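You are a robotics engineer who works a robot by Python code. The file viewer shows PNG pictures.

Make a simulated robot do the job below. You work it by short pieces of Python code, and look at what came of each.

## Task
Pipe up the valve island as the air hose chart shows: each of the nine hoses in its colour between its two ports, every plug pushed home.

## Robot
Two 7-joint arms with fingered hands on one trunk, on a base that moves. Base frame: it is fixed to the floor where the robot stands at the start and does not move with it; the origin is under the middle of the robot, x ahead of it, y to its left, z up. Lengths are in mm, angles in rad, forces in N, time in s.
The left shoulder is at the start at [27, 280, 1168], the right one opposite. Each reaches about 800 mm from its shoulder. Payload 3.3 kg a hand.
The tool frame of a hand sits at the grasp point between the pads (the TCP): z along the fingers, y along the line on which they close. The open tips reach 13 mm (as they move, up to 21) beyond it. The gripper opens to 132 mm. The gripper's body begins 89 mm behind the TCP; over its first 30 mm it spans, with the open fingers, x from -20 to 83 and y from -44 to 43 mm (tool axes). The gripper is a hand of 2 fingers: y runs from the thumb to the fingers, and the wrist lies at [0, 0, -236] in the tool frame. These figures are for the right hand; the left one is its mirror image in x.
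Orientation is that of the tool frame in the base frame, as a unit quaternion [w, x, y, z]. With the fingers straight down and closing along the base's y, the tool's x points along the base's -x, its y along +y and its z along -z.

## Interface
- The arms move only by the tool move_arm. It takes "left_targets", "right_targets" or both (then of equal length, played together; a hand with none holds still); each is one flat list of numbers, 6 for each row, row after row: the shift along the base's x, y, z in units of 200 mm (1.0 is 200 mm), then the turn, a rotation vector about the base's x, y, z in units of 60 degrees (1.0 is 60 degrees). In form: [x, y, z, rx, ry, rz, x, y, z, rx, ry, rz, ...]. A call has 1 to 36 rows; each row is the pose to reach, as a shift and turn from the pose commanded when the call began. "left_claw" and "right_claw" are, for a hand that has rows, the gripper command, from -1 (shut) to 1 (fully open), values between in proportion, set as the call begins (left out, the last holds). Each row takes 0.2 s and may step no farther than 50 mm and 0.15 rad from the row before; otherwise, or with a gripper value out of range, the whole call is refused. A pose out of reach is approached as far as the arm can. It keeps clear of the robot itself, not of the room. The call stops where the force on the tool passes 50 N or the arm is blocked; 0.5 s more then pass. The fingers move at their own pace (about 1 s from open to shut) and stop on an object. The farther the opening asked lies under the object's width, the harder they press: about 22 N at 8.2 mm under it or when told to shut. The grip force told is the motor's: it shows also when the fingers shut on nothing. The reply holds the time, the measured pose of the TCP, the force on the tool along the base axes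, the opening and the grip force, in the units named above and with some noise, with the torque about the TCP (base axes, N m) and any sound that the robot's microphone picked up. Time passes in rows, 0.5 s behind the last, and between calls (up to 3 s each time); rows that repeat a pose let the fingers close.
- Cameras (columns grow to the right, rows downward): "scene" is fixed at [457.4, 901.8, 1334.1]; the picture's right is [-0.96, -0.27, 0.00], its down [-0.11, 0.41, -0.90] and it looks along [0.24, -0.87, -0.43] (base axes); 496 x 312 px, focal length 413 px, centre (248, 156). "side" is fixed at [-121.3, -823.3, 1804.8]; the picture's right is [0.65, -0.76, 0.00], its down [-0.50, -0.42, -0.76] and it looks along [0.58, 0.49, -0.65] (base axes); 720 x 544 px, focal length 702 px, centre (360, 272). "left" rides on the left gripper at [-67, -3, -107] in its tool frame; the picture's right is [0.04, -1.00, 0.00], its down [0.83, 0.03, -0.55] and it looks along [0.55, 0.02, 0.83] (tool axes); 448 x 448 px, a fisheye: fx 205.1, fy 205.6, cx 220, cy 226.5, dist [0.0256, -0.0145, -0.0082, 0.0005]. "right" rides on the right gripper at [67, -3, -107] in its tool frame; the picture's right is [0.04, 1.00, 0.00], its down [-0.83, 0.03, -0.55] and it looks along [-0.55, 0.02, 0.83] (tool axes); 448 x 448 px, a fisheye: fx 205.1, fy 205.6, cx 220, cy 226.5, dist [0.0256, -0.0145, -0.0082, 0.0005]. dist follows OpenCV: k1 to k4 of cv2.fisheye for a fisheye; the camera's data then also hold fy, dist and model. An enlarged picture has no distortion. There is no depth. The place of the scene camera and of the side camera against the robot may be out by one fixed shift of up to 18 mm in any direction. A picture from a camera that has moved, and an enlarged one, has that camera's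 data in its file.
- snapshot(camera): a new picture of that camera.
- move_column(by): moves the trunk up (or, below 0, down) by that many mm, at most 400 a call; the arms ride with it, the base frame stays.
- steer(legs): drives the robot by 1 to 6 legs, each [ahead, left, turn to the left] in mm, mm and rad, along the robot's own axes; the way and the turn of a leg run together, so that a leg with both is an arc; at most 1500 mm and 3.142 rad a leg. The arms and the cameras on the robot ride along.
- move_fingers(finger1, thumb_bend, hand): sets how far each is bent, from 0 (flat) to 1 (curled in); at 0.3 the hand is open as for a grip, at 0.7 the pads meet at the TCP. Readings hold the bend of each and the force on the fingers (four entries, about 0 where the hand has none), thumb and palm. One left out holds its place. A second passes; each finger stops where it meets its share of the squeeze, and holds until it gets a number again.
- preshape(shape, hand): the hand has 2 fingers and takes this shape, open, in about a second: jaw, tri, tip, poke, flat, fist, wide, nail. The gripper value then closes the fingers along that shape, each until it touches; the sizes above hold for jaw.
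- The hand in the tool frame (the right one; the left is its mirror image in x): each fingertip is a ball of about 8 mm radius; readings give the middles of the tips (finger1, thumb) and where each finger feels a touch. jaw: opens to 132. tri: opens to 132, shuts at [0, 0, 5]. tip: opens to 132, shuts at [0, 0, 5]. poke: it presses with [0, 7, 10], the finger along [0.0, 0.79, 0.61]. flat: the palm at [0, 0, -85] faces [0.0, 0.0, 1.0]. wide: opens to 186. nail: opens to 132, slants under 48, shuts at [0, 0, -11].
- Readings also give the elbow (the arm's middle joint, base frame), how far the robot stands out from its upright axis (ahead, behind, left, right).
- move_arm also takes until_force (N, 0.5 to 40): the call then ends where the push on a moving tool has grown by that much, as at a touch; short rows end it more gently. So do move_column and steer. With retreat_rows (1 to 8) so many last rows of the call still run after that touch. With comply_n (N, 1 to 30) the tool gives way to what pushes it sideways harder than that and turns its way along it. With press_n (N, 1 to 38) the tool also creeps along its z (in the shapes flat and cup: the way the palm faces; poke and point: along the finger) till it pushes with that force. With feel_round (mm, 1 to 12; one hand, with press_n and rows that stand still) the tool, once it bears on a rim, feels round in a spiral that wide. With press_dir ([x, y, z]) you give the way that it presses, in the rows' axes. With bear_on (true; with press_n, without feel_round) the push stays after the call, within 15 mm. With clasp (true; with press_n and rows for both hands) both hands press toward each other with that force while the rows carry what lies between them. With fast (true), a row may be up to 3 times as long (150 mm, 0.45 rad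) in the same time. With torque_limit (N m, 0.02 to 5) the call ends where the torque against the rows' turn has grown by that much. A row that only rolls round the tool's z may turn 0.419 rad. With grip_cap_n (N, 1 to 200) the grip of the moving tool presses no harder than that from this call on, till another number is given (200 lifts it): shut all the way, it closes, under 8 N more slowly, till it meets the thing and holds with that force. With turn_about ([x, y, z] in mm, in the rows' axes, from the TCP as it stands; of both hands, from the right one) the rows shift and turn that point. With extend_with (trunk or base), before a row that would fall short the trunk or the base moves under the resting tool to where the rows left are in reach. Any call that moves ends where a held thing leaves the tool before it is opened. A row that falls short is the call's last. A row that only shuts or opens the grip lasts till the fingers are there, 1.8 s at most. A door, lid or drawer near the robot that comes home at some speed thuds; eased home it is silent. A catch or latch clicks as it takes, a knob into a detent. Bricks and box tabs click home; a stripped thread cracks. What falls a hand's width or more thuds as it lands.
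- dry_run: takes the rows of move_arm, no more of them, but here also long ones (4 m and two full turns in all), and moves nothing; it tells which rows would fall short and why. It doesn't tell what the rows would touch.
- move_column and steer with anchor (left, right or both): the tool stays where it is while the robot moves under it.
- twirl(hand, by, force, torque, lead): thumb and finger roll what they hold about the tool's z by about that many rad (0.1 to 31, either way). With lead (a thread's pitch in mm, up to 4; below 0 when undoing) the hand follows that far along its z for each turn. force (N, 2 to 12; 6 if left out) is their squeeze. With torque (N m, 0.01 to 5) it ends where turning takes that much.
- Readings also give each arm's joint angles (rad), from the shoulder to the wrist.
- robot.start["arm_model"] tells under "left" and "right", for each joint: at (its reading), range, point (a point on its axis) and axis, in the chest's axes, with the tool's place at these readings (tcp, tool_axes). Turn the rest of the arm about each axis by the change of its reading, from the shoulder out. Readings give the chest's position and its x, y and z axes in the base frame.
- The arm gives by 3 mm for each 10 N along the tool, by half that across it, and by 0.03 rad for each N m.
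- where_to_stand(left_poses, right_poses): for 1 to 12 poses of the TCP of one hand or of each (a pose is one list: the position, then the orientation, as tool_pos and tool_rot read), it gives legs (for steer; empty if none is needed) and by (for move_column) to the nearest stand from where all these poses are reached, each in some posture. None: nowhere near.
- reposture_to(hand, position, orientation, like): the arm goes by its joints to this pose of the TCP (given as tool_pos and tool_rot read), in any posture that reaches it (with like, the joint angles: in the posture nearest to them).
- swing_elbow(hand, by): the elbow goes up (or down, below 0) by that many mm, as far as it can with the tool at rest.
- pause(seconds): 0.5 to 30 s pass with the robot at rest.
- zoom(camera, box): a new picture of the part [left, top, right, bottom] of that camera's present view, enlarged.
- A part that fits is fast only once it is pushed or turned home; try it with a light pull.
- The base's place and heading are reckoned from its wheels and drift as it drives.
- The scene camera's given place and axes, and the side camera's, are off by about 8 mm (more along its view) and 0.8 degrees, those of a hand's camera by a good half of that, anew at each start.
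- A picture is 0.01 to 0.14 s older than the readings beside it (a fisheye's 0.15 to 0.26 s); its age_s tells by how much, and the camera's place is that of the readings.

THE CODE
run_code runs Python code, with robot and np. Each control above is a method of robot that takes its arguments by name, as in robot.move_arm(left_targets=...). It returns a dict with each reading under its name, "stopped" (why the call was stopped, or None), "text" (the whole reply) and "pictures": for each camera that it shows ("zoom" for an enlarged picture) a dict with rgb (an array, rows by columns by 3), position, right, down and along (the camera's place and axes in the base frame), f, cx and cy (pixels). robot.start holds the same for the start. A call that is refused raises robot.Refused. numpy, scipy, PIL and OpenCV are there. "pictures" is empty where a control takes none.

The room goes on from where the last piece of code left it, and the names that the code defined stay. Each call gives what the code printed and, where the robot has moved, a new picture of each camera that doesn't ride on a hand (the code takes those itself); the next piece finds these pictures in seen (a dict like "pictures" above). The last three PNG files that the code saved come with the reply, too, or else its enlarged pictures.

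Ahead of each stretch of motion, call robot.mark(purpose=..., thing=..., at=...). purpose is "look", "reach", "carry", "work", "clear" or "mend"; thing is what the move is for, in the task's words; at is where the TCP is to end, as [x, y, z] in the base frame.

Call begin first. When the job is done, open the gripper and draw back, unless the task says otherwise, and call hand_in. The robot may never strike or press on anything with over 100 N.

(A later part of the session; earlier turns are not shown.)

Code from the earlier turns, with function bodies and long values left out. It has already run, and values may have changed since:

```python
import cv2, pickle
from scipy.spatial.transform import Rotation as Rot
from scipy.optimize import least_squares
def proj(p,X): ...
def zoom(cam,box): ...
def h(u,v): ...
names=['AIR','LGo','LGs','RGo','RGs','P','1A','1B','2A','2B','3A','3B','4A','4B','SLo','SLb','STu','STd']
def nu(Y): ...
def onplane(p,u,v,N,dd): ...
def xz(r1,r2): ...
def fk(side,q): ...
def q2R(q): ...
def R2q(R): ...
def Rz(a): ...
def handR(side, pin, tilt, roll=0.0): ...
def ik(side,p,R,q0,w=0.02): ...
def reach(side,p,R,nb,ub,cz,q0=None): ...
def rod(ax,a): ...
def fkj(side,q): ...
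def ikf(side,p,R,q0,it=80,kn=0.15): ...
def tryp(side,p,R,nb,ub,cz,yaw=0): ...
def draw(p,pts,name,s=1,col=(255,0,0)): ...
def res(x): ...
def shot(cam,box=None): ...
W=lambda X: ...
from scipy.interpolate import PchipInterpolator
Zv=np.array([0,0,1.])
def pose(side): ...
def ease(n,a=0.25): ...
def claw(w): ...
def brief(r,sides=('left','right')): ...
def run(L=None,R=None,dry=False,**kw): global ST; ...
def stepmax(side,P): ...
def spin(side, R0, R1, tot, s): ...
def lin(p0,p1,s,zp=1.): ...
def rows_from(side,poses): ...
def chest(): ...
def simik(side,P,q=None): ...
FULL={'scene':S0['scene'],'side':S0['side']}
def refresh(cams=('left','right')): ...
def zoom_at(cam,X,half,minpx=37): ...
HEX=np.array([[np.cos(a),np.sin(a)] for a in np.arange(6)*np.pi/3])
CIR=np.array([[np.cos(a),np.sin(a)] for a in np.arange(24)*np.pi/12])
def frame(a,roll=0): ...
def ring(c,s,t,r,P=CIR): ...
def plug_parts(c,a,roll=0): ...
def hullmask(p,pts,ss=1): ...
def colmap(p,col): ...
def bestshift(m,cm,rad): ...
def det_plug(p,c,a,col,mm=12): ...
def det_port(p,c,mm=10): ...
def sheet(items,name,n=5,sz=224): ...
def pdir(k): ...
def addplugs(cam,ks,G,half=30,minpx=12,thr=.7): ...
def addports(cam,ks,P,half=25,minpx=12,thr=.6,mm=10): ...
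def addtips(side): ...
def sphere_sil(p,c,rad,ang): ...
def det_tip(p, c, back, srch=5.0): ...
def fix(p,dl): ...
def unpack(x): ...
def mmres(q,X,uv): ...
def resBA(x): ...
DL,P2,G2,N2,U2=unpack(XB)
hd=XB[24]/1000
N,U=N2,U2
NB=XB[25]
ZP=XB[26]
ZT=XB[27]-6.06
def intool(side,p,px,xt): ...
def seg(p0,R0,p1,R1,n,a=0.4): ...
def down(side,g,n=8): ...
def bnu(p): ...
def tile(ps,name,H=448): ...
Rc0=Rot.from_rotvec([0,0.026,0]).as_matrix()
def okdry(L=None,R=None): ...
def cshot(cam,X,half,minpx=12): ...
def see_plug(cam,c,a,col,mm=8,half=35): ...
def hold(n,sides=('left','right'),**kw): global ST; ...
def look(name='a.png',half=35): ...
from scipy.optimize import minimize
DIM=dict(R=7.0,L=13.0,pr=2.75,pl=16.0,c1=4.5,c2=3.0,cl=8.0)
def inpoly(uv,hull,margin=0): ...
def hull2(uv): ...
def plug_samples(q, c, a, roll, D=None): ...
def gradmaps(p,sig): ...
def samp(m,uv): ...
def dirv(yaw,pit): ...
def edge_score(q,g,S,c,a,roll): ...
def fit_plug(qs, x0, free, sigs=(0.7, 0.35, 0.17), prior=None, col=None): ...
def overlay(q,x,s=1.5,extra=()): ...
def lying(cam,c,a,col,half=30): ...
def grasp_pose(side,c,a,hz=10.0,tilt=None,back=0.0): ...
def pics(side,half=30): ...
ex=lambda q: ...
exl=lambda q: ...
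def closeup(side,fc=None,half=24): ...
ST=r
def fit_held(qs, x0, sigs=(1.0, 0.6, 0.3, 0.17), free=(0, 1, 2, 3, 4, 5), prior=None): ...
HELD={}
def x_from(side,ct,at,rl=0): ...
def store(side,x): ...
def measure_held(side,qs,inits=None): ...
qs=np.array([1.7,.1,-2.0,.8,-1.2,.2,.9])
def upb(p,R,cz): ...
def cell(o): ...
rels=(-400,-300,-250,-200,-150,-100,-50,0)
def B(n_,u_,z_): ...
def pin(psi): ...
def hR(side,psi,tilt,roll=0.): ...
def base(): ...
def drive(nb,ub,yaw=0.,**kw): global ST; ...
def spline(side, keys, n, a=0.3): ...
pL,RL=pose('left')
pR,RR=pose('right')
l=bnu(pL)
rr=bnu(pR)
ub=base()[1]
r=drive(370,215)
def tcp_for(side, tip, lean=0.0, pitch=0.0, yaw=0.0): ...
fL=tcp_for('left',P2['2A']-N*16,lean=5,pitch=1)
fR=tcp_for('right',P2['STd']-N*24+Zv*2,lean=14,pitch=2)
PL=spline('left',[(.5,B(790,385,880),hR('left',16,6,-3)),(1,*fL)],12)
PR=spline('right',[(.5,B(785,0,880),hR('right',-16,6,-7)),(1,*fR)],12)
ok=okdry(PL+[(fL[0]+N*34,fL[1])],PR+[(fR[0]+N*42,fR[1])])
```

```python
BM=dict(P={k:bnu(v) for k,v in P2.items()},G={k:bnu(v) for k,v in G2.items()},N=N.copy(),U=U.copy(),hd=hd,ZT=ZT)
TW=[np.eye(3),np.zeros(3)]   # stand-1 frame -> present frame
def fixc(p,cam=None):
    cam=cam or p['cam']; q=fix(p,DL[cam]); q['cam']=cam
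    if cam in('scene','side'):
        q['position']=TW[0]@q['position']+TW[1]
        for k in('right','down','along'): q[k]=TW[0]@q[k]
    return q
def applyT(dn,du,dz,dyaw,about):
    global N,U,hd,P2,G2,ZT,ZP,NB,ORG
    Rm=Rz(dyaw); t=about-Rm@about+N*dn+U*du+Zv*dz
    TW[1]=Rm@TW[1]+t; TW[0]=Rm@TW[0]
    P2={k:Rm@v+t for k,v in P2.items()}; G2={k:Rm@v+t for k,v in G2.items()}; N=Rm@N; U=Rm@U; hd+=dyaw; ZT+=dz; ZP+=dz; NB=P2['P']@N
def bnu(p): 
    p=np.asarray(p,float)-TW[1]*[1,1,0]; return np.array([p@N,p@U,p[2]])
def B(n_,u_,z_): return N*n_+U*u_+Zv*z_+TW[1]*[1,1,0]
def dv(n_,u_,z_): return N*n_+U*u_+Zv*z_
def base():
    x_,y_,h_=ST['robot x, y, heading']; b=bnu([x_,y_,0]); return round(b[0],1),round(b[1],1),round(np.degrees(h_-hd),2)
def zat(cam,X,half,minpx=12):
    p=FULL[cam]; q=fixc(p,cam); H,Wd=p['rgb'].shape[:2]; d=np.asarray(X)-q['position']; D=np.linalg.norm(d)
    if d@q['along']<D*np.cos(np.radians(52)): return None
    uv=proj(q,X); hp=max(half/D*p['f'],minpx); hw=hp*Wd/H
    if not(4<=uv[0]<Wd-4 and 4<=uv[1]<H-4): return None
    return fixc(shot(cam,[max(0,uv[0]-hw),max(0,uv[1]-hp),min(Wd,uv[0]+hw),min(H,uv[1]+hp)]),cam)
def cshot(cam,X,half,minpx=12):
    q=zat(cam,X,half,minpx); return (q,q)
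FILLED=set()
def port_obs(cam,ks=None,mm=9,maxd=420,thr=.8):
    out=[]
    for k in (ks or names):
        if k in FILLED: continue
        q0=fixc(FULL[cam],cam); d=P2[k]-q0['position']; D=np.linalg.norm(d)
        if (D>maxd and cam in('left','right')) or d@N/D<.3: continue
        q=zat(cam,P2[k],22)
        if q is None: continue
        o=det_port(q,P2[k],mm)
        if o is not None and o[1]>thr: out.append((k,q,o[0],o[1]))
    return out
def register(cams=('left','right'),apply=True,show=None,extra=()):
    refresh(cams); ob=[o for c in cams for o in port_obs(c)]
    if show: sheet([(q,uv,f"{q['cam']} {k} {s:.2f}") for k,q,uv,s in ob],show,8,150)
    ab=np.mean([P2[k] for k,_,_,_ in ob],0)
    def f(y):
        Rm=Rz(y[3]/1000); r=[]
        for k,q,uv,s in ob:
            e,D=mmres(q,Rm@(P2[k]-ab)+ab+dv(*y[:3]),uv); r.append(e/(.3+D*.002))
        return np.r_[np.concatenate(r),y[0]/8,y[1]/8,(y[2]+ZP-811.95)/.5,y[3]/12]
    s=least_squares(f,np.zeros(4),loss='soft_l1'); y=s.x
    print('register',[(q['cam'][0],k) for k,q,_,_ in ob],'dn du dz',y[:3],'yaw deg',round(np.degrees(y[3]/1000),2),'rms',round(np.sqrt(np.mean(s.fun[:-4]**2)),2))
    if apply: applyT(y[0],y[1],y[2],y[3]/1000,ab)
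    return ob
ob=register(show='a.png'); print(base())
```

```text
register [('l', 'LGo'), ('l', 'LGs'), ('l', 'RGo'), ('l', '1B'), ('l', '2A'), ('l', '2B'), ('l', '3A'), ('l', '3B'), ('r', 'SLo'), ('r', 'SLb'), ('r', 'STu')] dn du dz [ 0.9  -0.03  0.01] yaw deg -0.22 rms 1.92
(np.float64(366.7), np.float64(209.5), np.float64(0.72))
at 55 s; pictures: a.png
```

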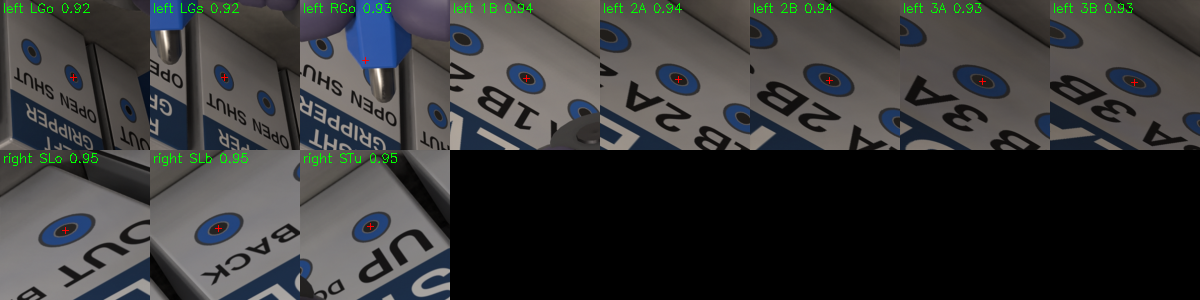

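```python
fL=tcp_for('left',P2['2A']-N*14,lean=5,pitch=1); fR=tcp_for('right',P2['STd']-N*22+Zv*1,lean=14,pitch=2)
PL=spline('left',[(.5,B(792,385,880),hR('left',16,6,-5)),(1,*fL)],12); PR=spline('right',[(.5,B(788,4,880),hR('right',-16,6,-7)),(1,*fR)],12)
if okdry(PL,PR):
    robot.mark(purpose='carry',thing='blue hose for 2A',at=[float(v) for v in fL[0]])
    r=run(PL,PR); brief(r); print(bnu(fL[0]),bnu(fR[0]))
def tipnow(side):
    p0,R0=pose(side); ct,at,_=HELD[side]; return p0+R0@(ct+29*at)
def portviews(side,port,fcs=('scene','side')):
    refresh((side,)); c=(tipnow(side)-N*20+P2[port])/2-N*6
    return [zat(side,c,36)]+[zat(fc,c,34,10) for fc in fcs]
vl=portviews('left','2A'); vr=portviews('right','STd')
tile([overlay(q,x_from('left',*HELD['left']),extra=[ring(P2['2A'],U,Zv,3.5)]) for q in vl],'a.png',450)
tile([overlay(q,x_from('right',*HELD['right']),extra=[ring(P2['STd'],U,Zv,3.5)]) for q in vr],'b.png',450)
```

```text
t 57.4 stopped None
left nuz [859.05 362.02 801.6 ] F [ 0.54 -0.05 -0.2 ] T [0.01, -0.01, -0.01] w 5.1 g 9.9 tips [[0.1, 10.2, -11.2], [-0.8, -11.8, -10.9]] q [1.888, 0.15, -2.224, 1.33, -0.902, 0.337, 1.22]
right nuz [856.2    7.16 807.2 ] F [-0.16 -0.15  0.  ] T [-0.01, 0.03, 0.01] w 5.3 g 9.2 tips [[0.2, 9.8, -11.1], [-0.5, -13.6, -11.3]] q [1.906, 0.014, -2.297, 1.283, -1.157, 0.286, 1.215]
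  > left joints allow a turn about the tool's z of: [4.363, -2.094]
  > right joints allow a turn about the tool's z of: [1.92, -4.363]
[859.5  358.78 802.31] [855.51   2.79 806.21]
at 57 s; pictures: scene, side, a.png, b.png
```

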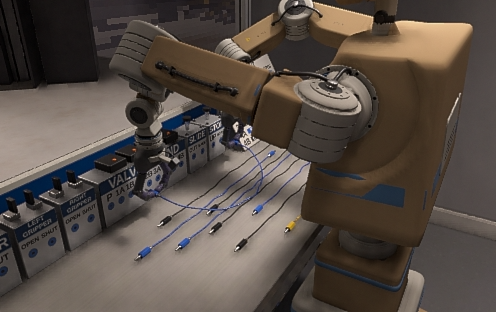

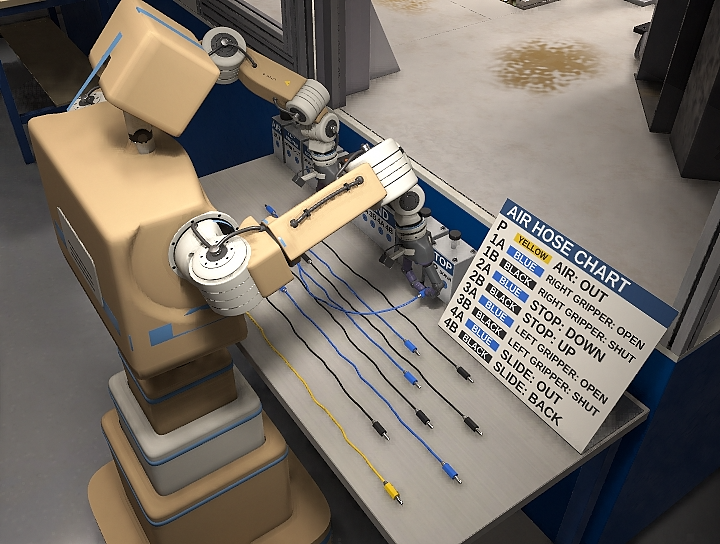

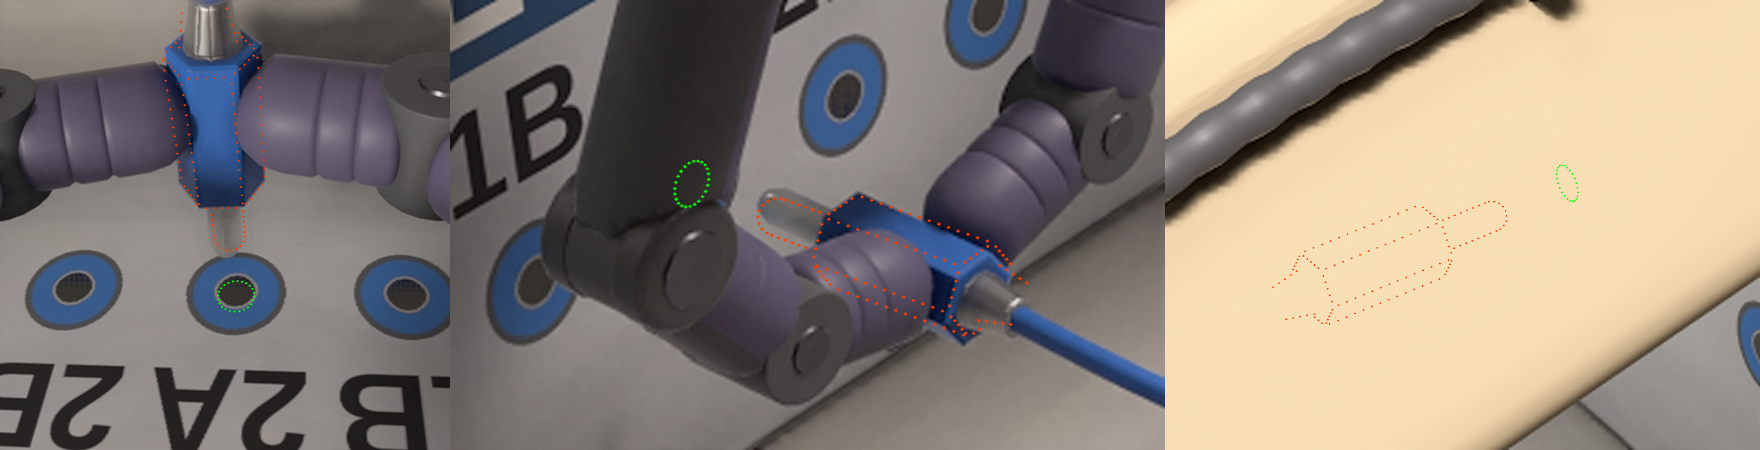

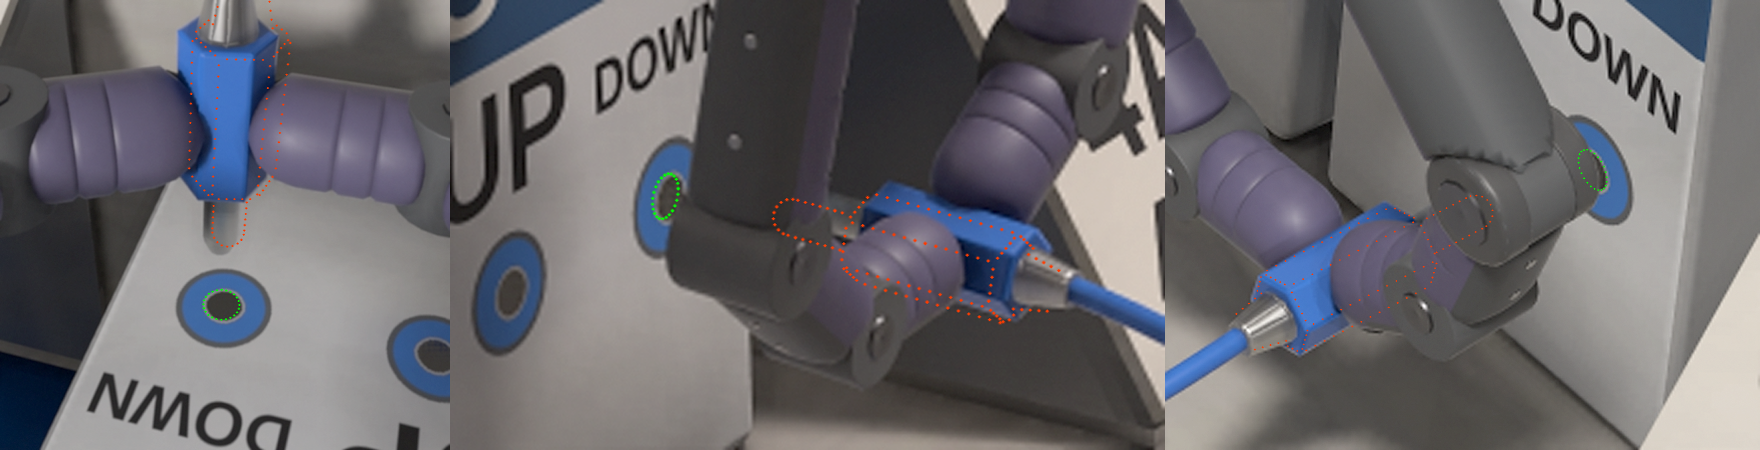

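```python
print(base(),ST['robot x, y, heading'])
FING=[np.array([[0,11,-14],[0,33,-23.5],[0,51,-51],[0,36,-88.]]),np.array([[0,-13.2,-14],[0,-35,-22],[0,-53,-50],[0,-36,-88.]])]
def occl(q,X,side):
    p0,R0=pose(side); S=[];Rr=[]
    for F in FING:
        for i,(n_,r_) in enumerate(((7,8.2),(7,9.3),(8,10.5))):
            for k in np.linspace(0,1,n_): S.append(F[i]+(F[i+1]-F[i])*k); Rr.append(r_)
        for j,r_ in((1,9.5),(2,10.5)):
            for xx in(-6,6): S.append(F[j]+[xx,0,0]); Rr.append(r_)
    S=p0+np.array(S)@R0.T; Rr=np.array(Rr); o=q['position']; d=X-o; L=np.linalg.norm(d,axis=1); d=d/L[:,None]
    t=d@(S-o).T; dist2=((S-o)**2).sum(1)[None]-t**2
    return ((dist2<Rr[None]**2)&(t-np.sqrt(np.maximum(Rr[None]**2-dist2,0))<L[:,None]+.5)).any(1)
_ps=plug_samples; OCC=[None]
def plug_samples(q,c,a,roll,D=None):
    S=_ps(q,c,a,roll,D)
    if OCC[0]:
        a_,s_,t_=frame(a,roll); k=~occl(q,c+S[0]@np.stack([a_,s_,t_],1).T,OCC[0])
        if k.sum()>5: S=tuple(v[k] for v in S)
    return S
def det_port2(q,c,mm=4,side=None):
    # edge fit of the port's circles; returns the shift of the port in the picture plane (mm) and a score
    an=np.linspace(0,2*np.pi,40,endpoint=False); cs=np.cos(an)[:,None]*U+np.sin(an)[:,None]*Zv; tg=-np.sin(an)[:,None]*U+np.cos(an)[:,None]*Zv
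    cm=cv2.GaussianBlur(colmap(q,'b'),(0,0),1.2); keep=np.ones(len(an),bool) if side is None else ~occl(q,c+cs*7,side)
    if keep.sum()<14: return None
    cs=cs[keep]
    def sc(y):
        cc=c+y[0]*q['right']+y[1]*q['down']; v=lambda r_: samp(cm,proj(q,cc+cs*r_))
        return (v(PRAD[1]-.45)-v(PRAD[1]+.45)+v(PRAD[0]+.45)-v(PRAD[0]-.45)).mean()/2
    g=np.arange(-mm,mm+.01,.5); b=max((sc((i,j)),i,j) for i in g for j in g)
    r=minimize(lambda y:-sc(y),b[1:],method='Nelder-Mead',options=dict(initial_simplex=np.array(b[1:])+np.array([[0,0],[.3,0],[0,.3]]),xatol=.01)); return r.x,-r.fun
q=vr[0]; o=det_port(q,P2['STd'],4); cc=onplane(q,*o[0],N,NB); cm=colmap(q,'b')
an=np.linspace(0,2*np.pi,60); cs=np.cos(an)[:,None]*U+np.sin(an)[:,None]*Zv
print([(round(r_,2),round(float(samp(cm,proj(q,cc+cs*r_)).mean()),2),int(samp(q['rgb'].astype(np.float32).mean(2),proj(q,cc+cs*r_)).mean())) for r_ in np.r_[np.arange(2.5,4.6,.25),np.arange(7.5,9.6,.25)]])
```

```text
(np.float64(366.6), np.float64(209.5), np.float64(0.72)) [410.8, 103.2, -0.268]
[(np.float64(2.5), 0.0, 33), (np.float64(2.75), 0.0, 33), (np.float64(3.0), 0.0, 36), (np.float64(3.25), 0.0, 55), (np.float64(3.5), 0.0, 89), (np.float64(3.75), 0.06, 107), (np.float64(4.0), 0.35, 100), (np.float64(4.25), 0.79, 88), (np.float64(4.5), 0.99, 85), (np.float64(7.5), 1.0, 85), (np.float64(7.75), 0.97, 83), (np.float64(8.0), 0.71, 75), (np.float64(8.25), 0.32, 65), (np.float64(8.5), 0.05, 61), (np.float64(8.75), 0.0, 61), (np.float64(9.0), 0.0, 73), (np.float64(9.25), 0.0, 106), (np.float64(9.5), 0.0, 136)]
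at 57 s; pictures: none, as the robot has not moved
```

```python
PRAD=(4.1,8.15); DIM.update(pr=2.95,c1=4.7,c2=3.1)
_ps0=_ps
def _ps(q,c,a,roll,D=None):
    pts,tg,kd=_ps0(q,c,a,roll,D); k=kd!=4; pts,tg,kd=pts[k],tg[k],kd[k]
    a_,s_,t_=frame(a,roll); M=np.stack([a_,s_,t_],1)
    rg=np.vstack([np.c_[np.full(24,x_),CIR*r_] for x_,r_ in((20,2.95),(26,2.95),(29,1.95))]); uv=proj(q,c+rg@M.T)
    idx=cv2.convexHull(uv.astype(np.float32),returnPoints=False)[:,0]; P_=[];T_=[]
    for i,j in zip(idx,np.roll(idx,-1)):
        if min(rg[i,0],rg[j,0])>25:
            e=rg[j]-rg[i]; L=np.linalg.norm(e)
            for kk in ([.5] if L<1.5 else [.25,.5,.75]): P_.append(rg[i]+e*kk); T_.append(e/L)
    P_=np.array(P_);T_=np.array(T_)
    o=M.T@(q['position']-c)
    if o[0]<13:
        body=hull2(proj(q,np.vstack([ring(c+a_*13,s_,t_,7,HEX),ring(c-a_*13,s_,t_,7,HEX)]))); k=~inpoly(proj(q,c+P_@M.T),body,2); P_=P_[k];T_=T_[k]
    return np.vstack([pts,P_]),np.vstack([tg,T_]),np.r_[kd,np.full(len(P_),4)]
def port_shift(q,side,port,nmax=3):
    # how far the ports appear from the model in this view
    H,Wd=q['rgb'].shape[:2]; out=[]
    for k in sorted(names,key=lambda k:np.linalg.norm(P2[k]-P2[port]))[:5]:
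        if k in FILLED: continue
        uv=proj(q,ring(P2[k],U,Zv,8.6))
        if ((uv<0)|(uv>[Wd,H])).any(1).mean()>.3: continue
        o=det_port2(q,P2[k],4,side)
        if o is not None and o[1]>.5: out.append((k,o[0],o[1]))
        if out and out[0][0]==port and q['cam']==side: break
    return out
def align(side,port,cams,name='a.png',half=40,init=None,sigs=(1.0,.6,.3,.17,.17)):
    refresh([c for c in cams if c in('left','right')]); OCC[0]=side
    c=(tipnow(side)-N*22+P2[port])/2-N*4; qs=[]; info=[]
    for cam in cams:
        q=zat(cam,c,half if cam==side else half-2,10)
        if q is None: continue
        ps=port_shift(q,side,port)
        if not ps and cam!=side:
            qw=zat(cam,P2[port],60,10); ps=port_shift(qw,side,port) if qw is not None else []
        if ps:
            sh=np.median([p[1] for p in ps],0); q=dict(q); q['position']=q['position']-sh[0]*q['right']-sh[1]*q['down']
        info.append((cam,[(p[0],np.round(p[1],2).tolist(),round(float(p[2]),2)) for p in ps])); qs.append(q)
    print(info)
    x0=x_from(side,*HELD[side]) if init is None else init; v=x0[:3]-qs[0]['position']; v/=np.linalg.norm(v)
    res=[fit_plug(qs,x0+np.r_[v*d,0,pp,0],[0,1,2,3,4,5],sigs=sigs) for d,pp in ((-2,0),(0,0),(2,0),(0,3))]
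    res.sort(key=lambda o:-o[1]); x,sc=res[0]
    for xx,s_ in res: print('   ',round(s_,3),'tip-port',dvb(xx[:3]+29*dirv(*np.radians(xx[3:5]))-P2[port]),'yaw',round(xx[3]-np.degrees(hd),1),'pitch',round(xx[4],1))
    store(side,x); tile([overlay(q,x,extra=[ring(P2[port],U,Zv,3.3)]) for q in qs],name,480 if len(qs)>2 else 620); OCC[0]=None
    return x,qs
def dvb(v): return np.array([v@N,v@U,v[2]])
xl,ql=align('left','2A',['left','scene'],'a.png'); xr,qr=align('right','STd',['right','scene','side'],'b.png')
```

```text
[('left', [('2A', [0.03, -0.92], 0.76)]), ('scene', [('2B', [0.51, 0.24], 0.64), ('1B', [0.31, 0.38], 0.66), ('3A', [0.41, 0.39], 0.55)])]
    0.541 tip-port [-13.44  -0.86   1.16] yaw -1.6 pitch 5.4
    0.54 tip-port [-13.44  -0.87   1.15] yaw -1.6 pitch 5.3
    0.54 tip-port [-13.52  -0.84   1.19] yaw -1.6 pitch 5.4
    0.538 tip-port [-13.48  -0.85   1.16] yaw -1.6 pitch 5.3
left in tool: centre [ 3.48 -0.67 -8.6 ] ahead 3.5 rel tilt 0.2 rel yaw 0.6 roll 2.0 tip [32.48 -0.37 -8.5 ]
[('right', [('STd', [0.43, 0.23], 0.77)]), ('scene', [('STu', [0.5, 0.25], 0.57)]), ('side', [('STd', [0.21, 0.23], 0.65)])]
    0.45 tip-port [-22.59  -0.3    4.97] yaw -0.4 pitch 5.1
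    0.45 tip-port [-22.58  -0.31   4.94] yaw -0.4 pitch 5.0
    0.45 tip-port [-22.6   -0.29   4.98] yaw -0.4 pitch 5.1
    0.45 tip-port [-22.6   -0.31   4.99] yaw -0.4 pitch 5.1
right in tool: centre [ 2.92 -2.57 -7.1 ] ahead -2.9 rel tilt 1.5 rel yaw -2.3 roll 2.0 tip [-26.05  -3.72  -6.34]
at 57 s; pictures: a.png, b.png
```

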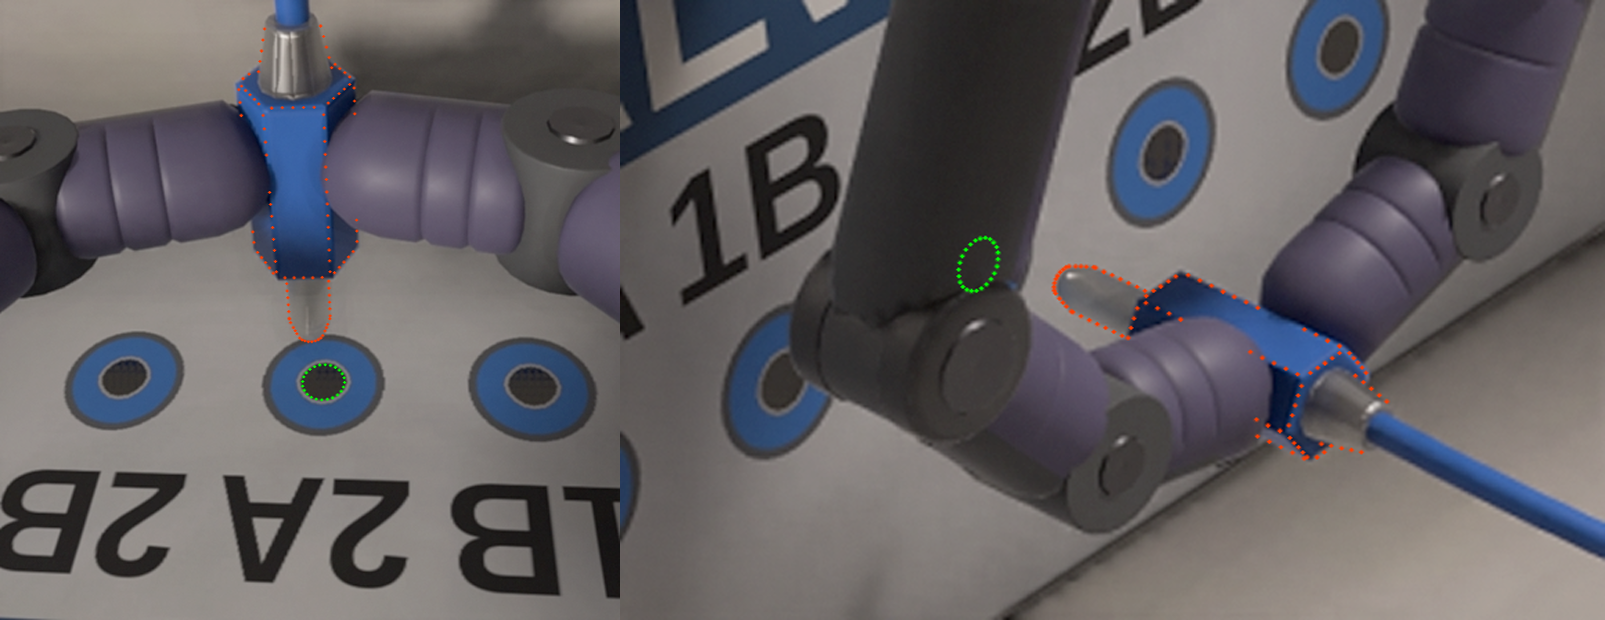

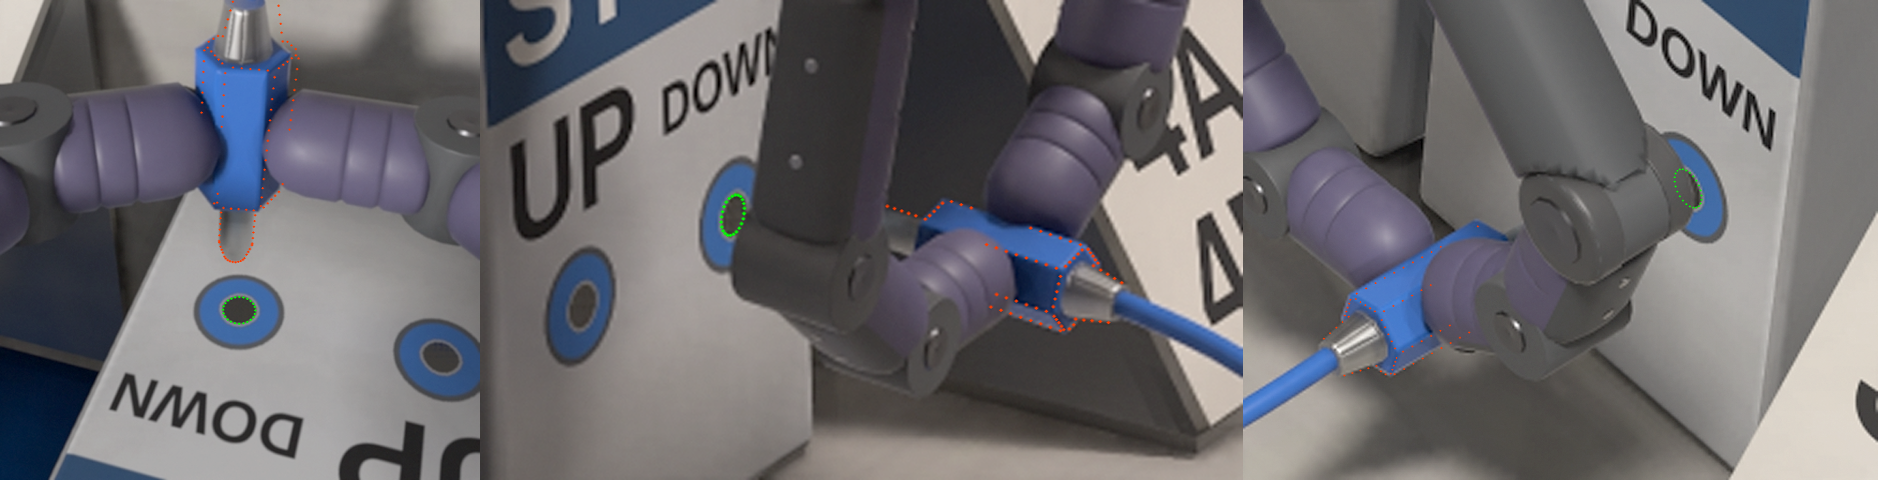

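```python
def align(side,port,cams,name='a.png',half=40,init=None,sigs=(1.0,.6,.3,.17,.17),verbose=False,wide=True):
    refresh([c for c in cams if c in('left','right')]); OCC[0]=side
    c=(tipnow(side)-N*22+P2[port])/2-N*4; qs=[]; info=[]
    for cam in cams:
        q=zat(cam,c,half if cam==side else half-2,10)
        if q is None: continue
        ps=port_shift(q,side,port)
        if not ps:
            qw=zat(cam,P2[port],62,10); ps=port_shift(qw,side,port) if qw is not None else []
        if ps:
            sh=np.median([p[1] for p in ps],0); q=dict(q); q['position']=q['position']-sh[0]*q['right']-sh[1]*q['down']
        info.append((cam,[(p[0],np.round(p[1],2).tolist(),round(float(p[2]),2)) for p in ps])); qs.append(q)
    print(info)
    x0=x_from(side,*HELD[side]) if init is None else init; v=x0[:3]-qs[0]['position']; v/=np.linalg.norm(v); lat=pose(side)[1][:,1]
    starts=[(0,0,0,0),(-1.5,0,0,0),(1.5,0,0,2)]+([(0,1.2,0,0),(0,-1.2,0,0),(0,0,3,0),(0,0,-3,0)] if wide else [])
    res=[fit_plug(qs,x0+np.r_[v*d+lat*l,yy,pp,0],[0,1,2,3,4,5],sigs=sigs) for d,l,yy,pp in starts]
    res.sort(key=lambda o:-o[1]); x,sc=res[0]
    for xx,s_ in res[:(7 if verbose else 3)]: print('   ',round(s_,3),'tip-port',dvb(xx[:3]+29*dirv(*np.radians(xx[3:5]))-P2[port]),'yaw',round(xx[3]-np.degrees(hd),1),'pitch',round(xx[4],1))
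    store(side,x); tile([overlay(q,x,extra=[ring(P2[port],U,Zv,3.3)]) for q in qs],name,480 if len(qs)>2 else 620); OCC[0]=None
    return x,qs
xr,qr=align('right','STd',['right','scene','side'],'b.png',verbose=True)
```

```text
[('right', [('STd', [0.42, 0.24], 0.77)]), ('scene', [('STu', [0.47, 0.34], 0.57)]), ('side', [('STd', [0.22, 0.24], 0.64)])]
    0.45 tip-port [-22.48  -0.38   4.87] yaw -0.6 pitch 5.0
    0.448 tip-port [-22.48  -0.35   4.92] yaw -0.6 pitch 5.0
    0.448 tip-port [-22.48  -0.36   4.9 ] yaw -0.6 pitch 5.0
    0.448 tip-port [-22.47  -0.36   4.9 ] yaw -0.6 pitch 5.0
    0.448 tip-port [-22.47  -0.36   4.89] yaw -0.6 pitch 5.0
    0.448 tip-port [-22.48  -0.37   4.89] yaw -0.6 pitch 5.0
    0.448 tip-port [-22.48  -0.36   4.91] yaw -0.6 pitch 5.1
right in tool: centre [ 2.81 -2.5  -7.04] ahead -2.8 rel tilt 1.6 rel yaw -2.5 roll 2.6 tip [-26.15  -3.77  -6.21]
at 57 s; pictures: b.png
```

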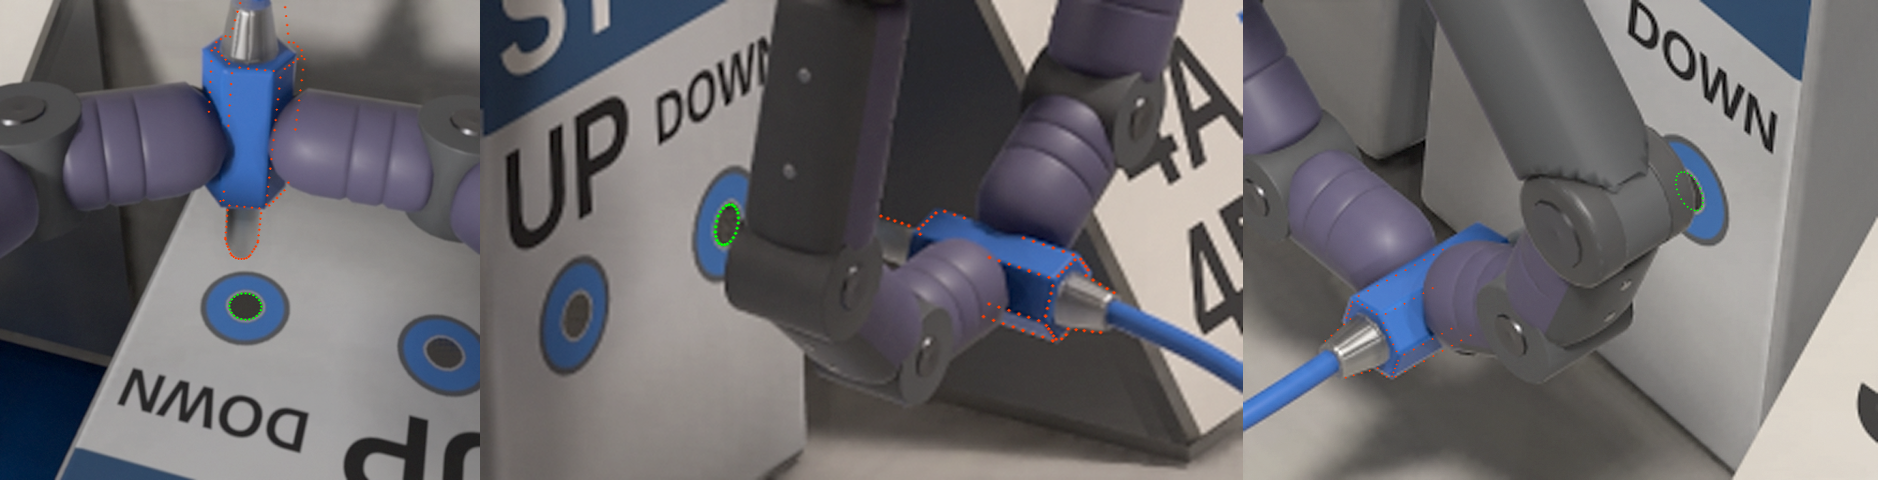

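```python
fL=tcp_for('left',P2['2A']-N*3,lean=5,pitch=3); fR=tcp_for('right',P2['STd']-N*4,lean=12,pitch=4,yaw=-1.5)
PL=seg(*pose('left'),*fL,3); PR=seg(*pose('right'),*fR,3)
if okdry(PL+[(fL[0]+N*22,fL[1])],PR+[(fR[0]+N*22,fR[1])]):
    robot.mark(purpose='carry',thing='blue hose for 2A',at=[float(v) for v in fL[0]])
    r=run(PL,PR); brief(r); print(bnu(fL[0]),bnu(fR[0]))
    xl,ql=align('left','2A',['left','scene'],'a.png',half=34); xr,qr=align('right','STd',['right','scene','side'],'b.png',half=34)
```

```text
t 59.0 stopped None
left nuz [869.22 363.19 802.6 ] F [ 0.21 -1.08 -0.4 ] T [0.0, -0.05, -0.02] w 5.1 g 9.8 tips [[0.1, 10.2, -11.2], [-0.8, -11.8, -10.9]] q [1.857, 0.101, -2.22, 1.178, -0.949, 0.431, 1.162]
right nuz [873.67   7.93 801.2 ] F [ 0.46  1.28 -1.4 ] T [-0.01, -0.01, -0.03] w 5.3 g 9.0 tips [[0.2, 9.8, -11.1], [-0.5, -13.6, -11.3]] q [1.836, 0.019, -2.238, 1.11, -1.206, 0.298, 1.077]
  > left joints allow a turn about the tool's z of: [4.363, -2.269]
  > right joints allow a turn about the tool's z of: [2.094, -4.189]
[869.46 358.64 801.76] [874.93   4.82 802.81]
[('left', [('2A', [-0.01, -1.14], 0.65)]), ('scene', [('2A', [0.43, 0.28], 0.51), ('2B', [0.59, 0.26], 0.7), ('1B', [0.31, 0.44], 0.72)])]
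    0.518 tip-port [-2.88 -0.3   0.29] yaw -0.5 pitch 3.0
    0.515 tip-port [-2.85 -0.31  0.27] yaw -0.4 pitch 3.0
    0.371 tip-port [-2.52  1.47  3.37] yaw 2.2 pitch 7.9
left in tool: centre [ 3.4   0.5  -7.96] ahead 3.4 rel tilt 0.2 rel yaw 0.7 roll 1.7 tip [32.4   0.83 -7.84]
[('right', [('STd', [-0.06, -2.73], 0.67)]), ('scene', [('STu', [0.45, 0.28], 0.58)]), ('side', [('STu', [0.14, 0.21], 0.7)])]
    0.476 tip-port [-4.76  0.94  0.83] yaw 0.9 pitch 5.6
    0.476 tip-port [-4.76  0.97  0.83] yaw 1.0 pitch 5.6
    0.476 tip-port [-4.75  0.94  0.83] yaw 0.9 pitch 5.6
right in tool: centre [ 2.51 -2.81 -8.62] ahead -2.5 rel tilt -0.4 rel yaw -0.6 roll 1.5 tip [-26.49  -3.13  -8.84]
at 59 s; pictures: scene, side, a.png, b.png
```

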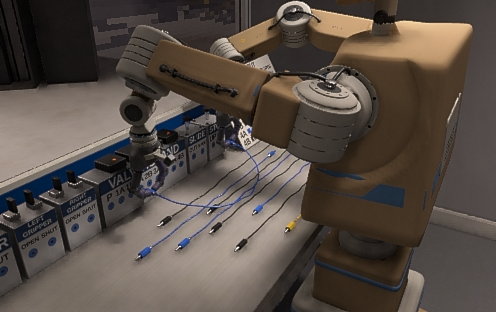

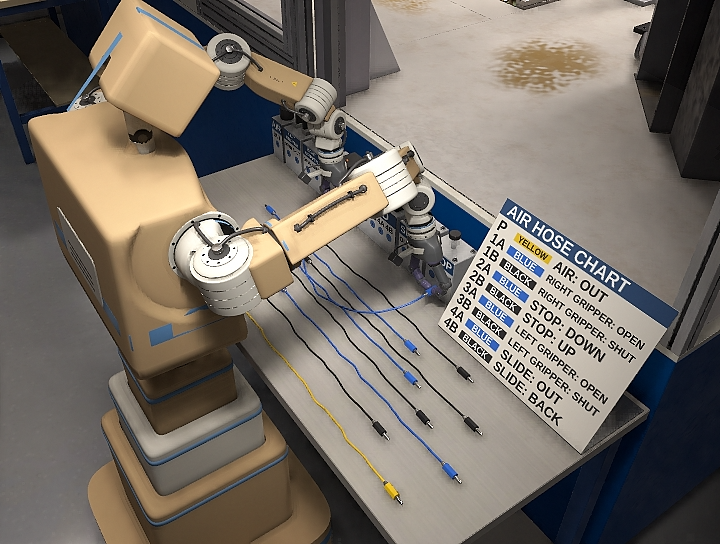

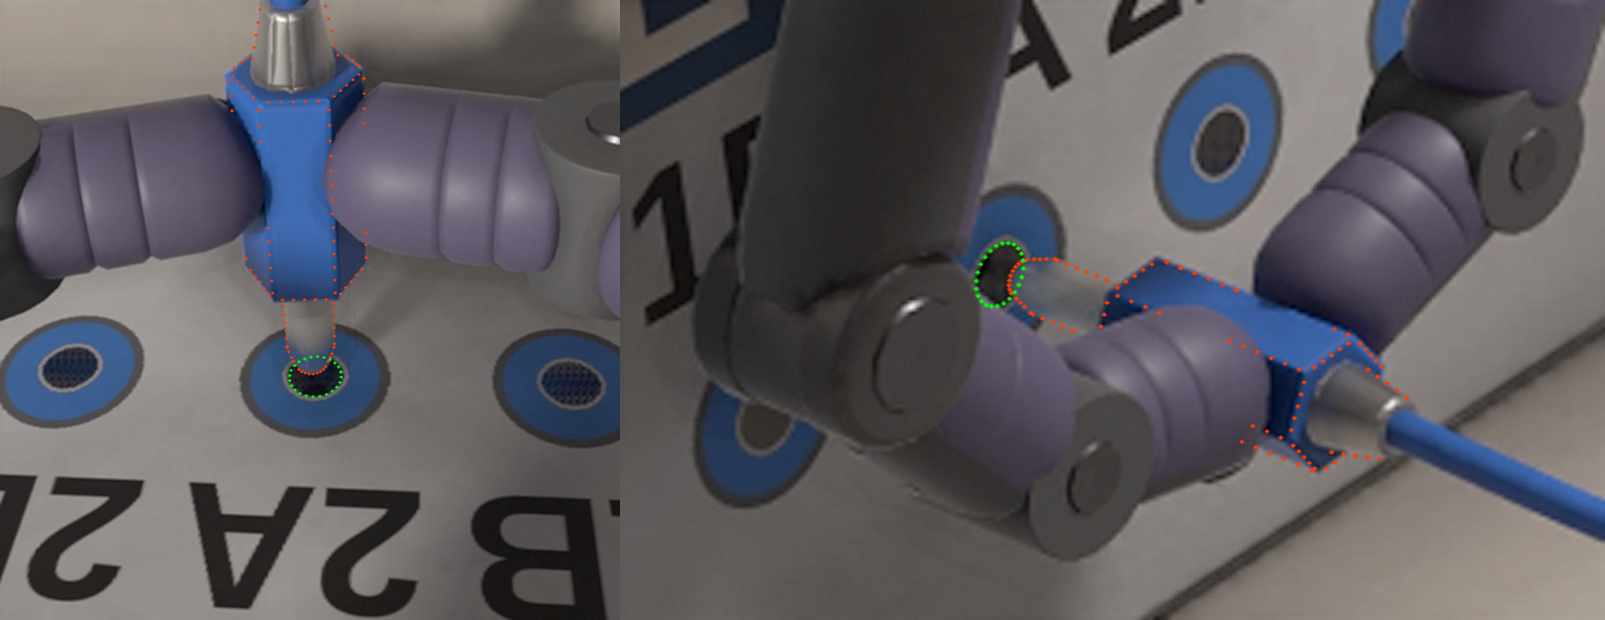

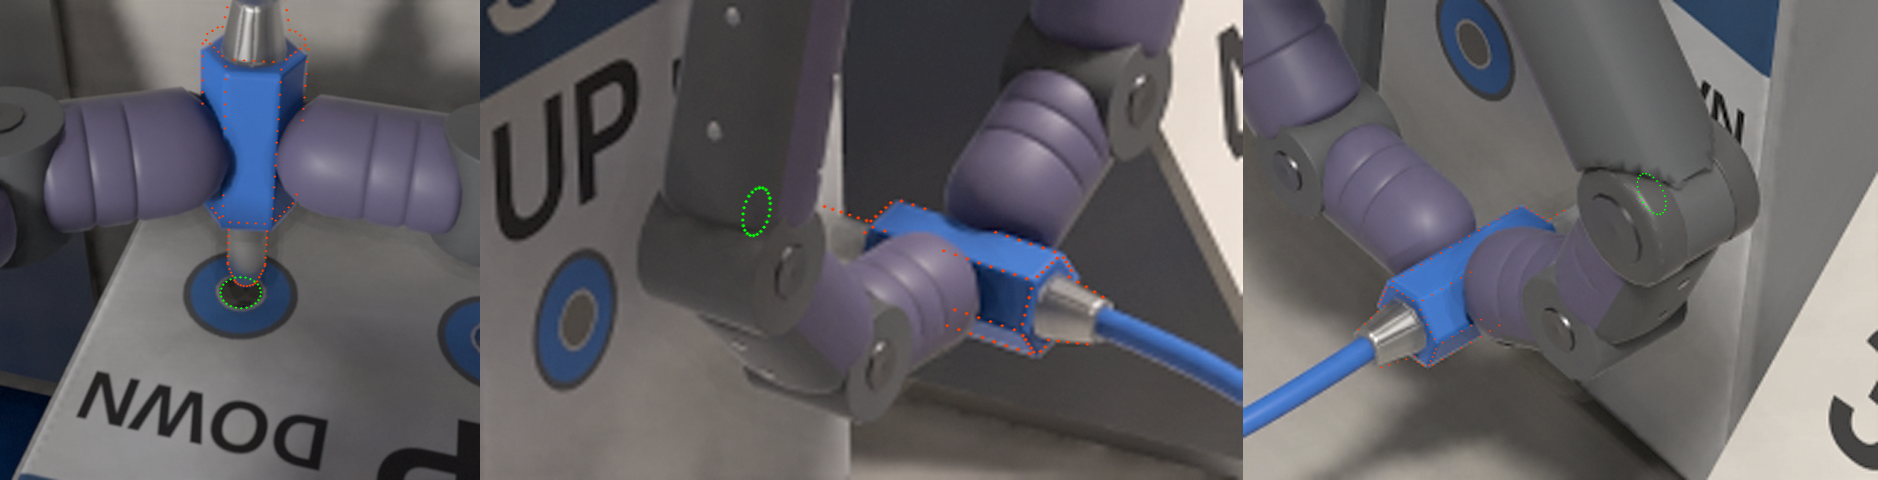

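```python
def brief(r,sides=('left','right')):
    print('t',r['time'],'stopped',r['stopped'])
    for s in sides:
        print(s,'nuz',bnu(r[s+'_tool_pos']),'F',dvb(np.array(r.get(s+'_mean force',r[s+'_contact_force']))),'T',r[s+'_torque'],'w',r[s+'_grip_width'],'g',r[s+'_gripper_force'],'ff',np.array(r[s+'_finger forces'])[[0,4,5]],'q',np.array(r[s+'_joint angles']))
    for l in r['text'].split('\n'):
        if not any(l.startswith(k) for k in ('left_','right_','time','trunk','robot x','stands','chest','left joints','right joints')): print('  >',l)
def push_rows(side,port,ss,lean,p0,p1):
    return [tcp_for(side,P2[port]+N*s,lean=lean,pitch=p0+(p1-p0)*np.clip(s/10,0,1)) for s in ss]
PL=push_rows('left','2A',[-1,1.5,4,7,10,13,15.5,17.5],5,3,1.5)
robot.mark(purpose='work',thing='blue hose plug in 2A',at=[float(v) for v in PL[-1][0]])
if okdry(L=PL):
    r=run(L=PL,until_force=10); brief(r,('left',)); print('tip',dvb(tipnow('left')-P2['2A']))
refresh(('left',)); c=P2['2A']-N*14
tile([overlay(zat('left',c,30),None),overlay(zat('scene',c,30,10),None)],'a.png',600)
```

```text
t 61.2 stopped stopped in row 8 (left hand): the force on the tool changed by as much as was asked; the commanded pose now lies on the row's line, as far along as the tool got
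left nuz [885.54 358.35 801.9 ] F [-2.02  0.15 -1.  ] T [0.01, 0.01, 0.0] w 5.1 g 21.8 ff [19.5 20.4  0. ] q [ 1.79  0.03 -2.21  0.95 -1.02  0.52  1.04]
  > stopped in row 8 (left hand): the force on the tool changed by as much as was asked; the commanded pose now lies on the row's line, as far along as the tool got
tip [13.29 -1.43 -1.29]
at 61 s; pictures: scene, side, a.png
```

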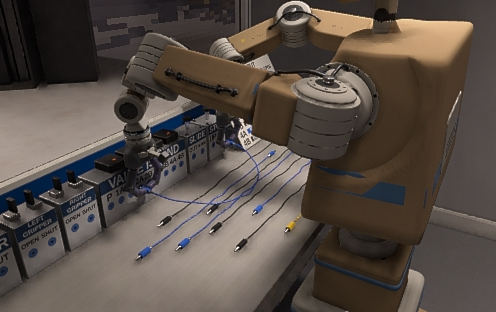

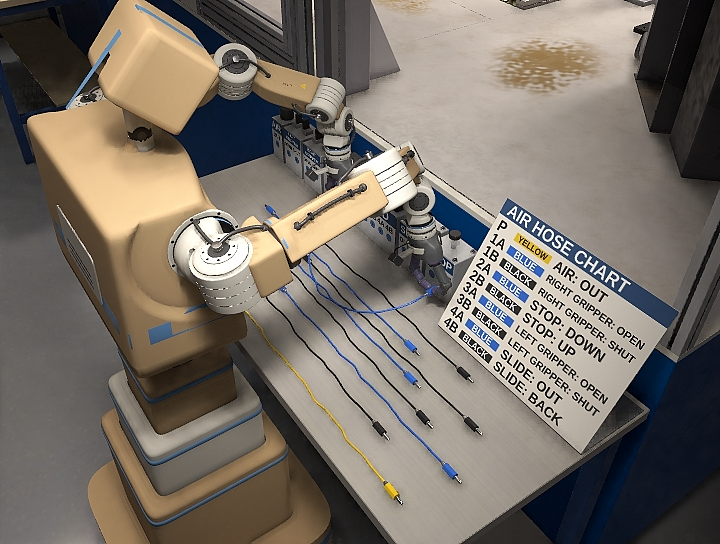

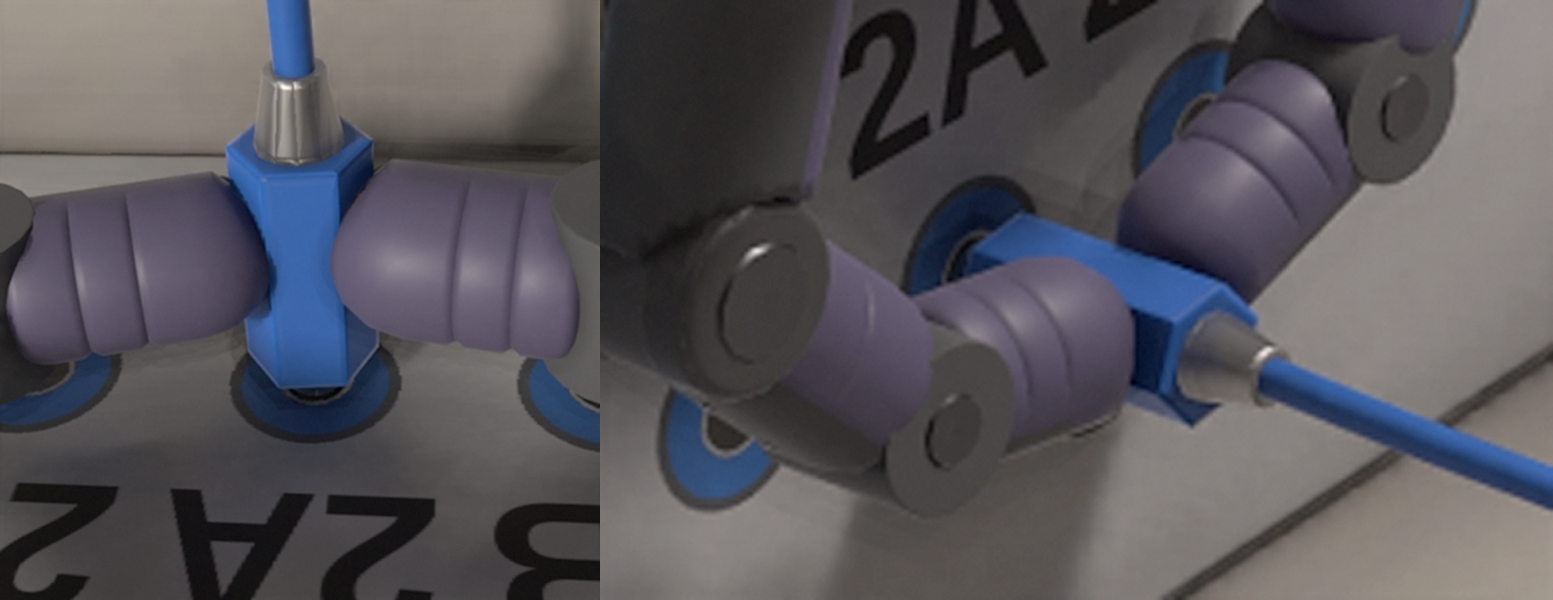

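```python
p0,R0=pose('left'); corr=dv(0,.5,.5)
PL=[(p0+N*s+corr,R0) for s in (1.5,3,4.5,6,7,8)]
r=run(L=PL,until_force=24); brief(r,('left',)); print('tip',dvb(tipnow('left')-P2['2A']))
refresh(('left',)); c=P2['2A']-N*14
qa=zat('left',c,30); qb=zat('scene',c,30,10)
tile([overlay(qa,None),overlay(qb,None)],'a.png',600)
```

```text
t 62.7 stopped None
left nuz [889.3  357.98 802.6 ] F [-13.54   0.05   0.9 ] T [-0.03, -0.04, -0.01] w 5.2 g 22.3 ff [20.5 20.8  0.1] q [ 1.78 -0.01 -2.24  0.87 -1.02  0.57  1.01]
  > heard: snap
tip [17.06 -1.79 -0.64]
at 63 s; pictures: scene, side, a.png
```

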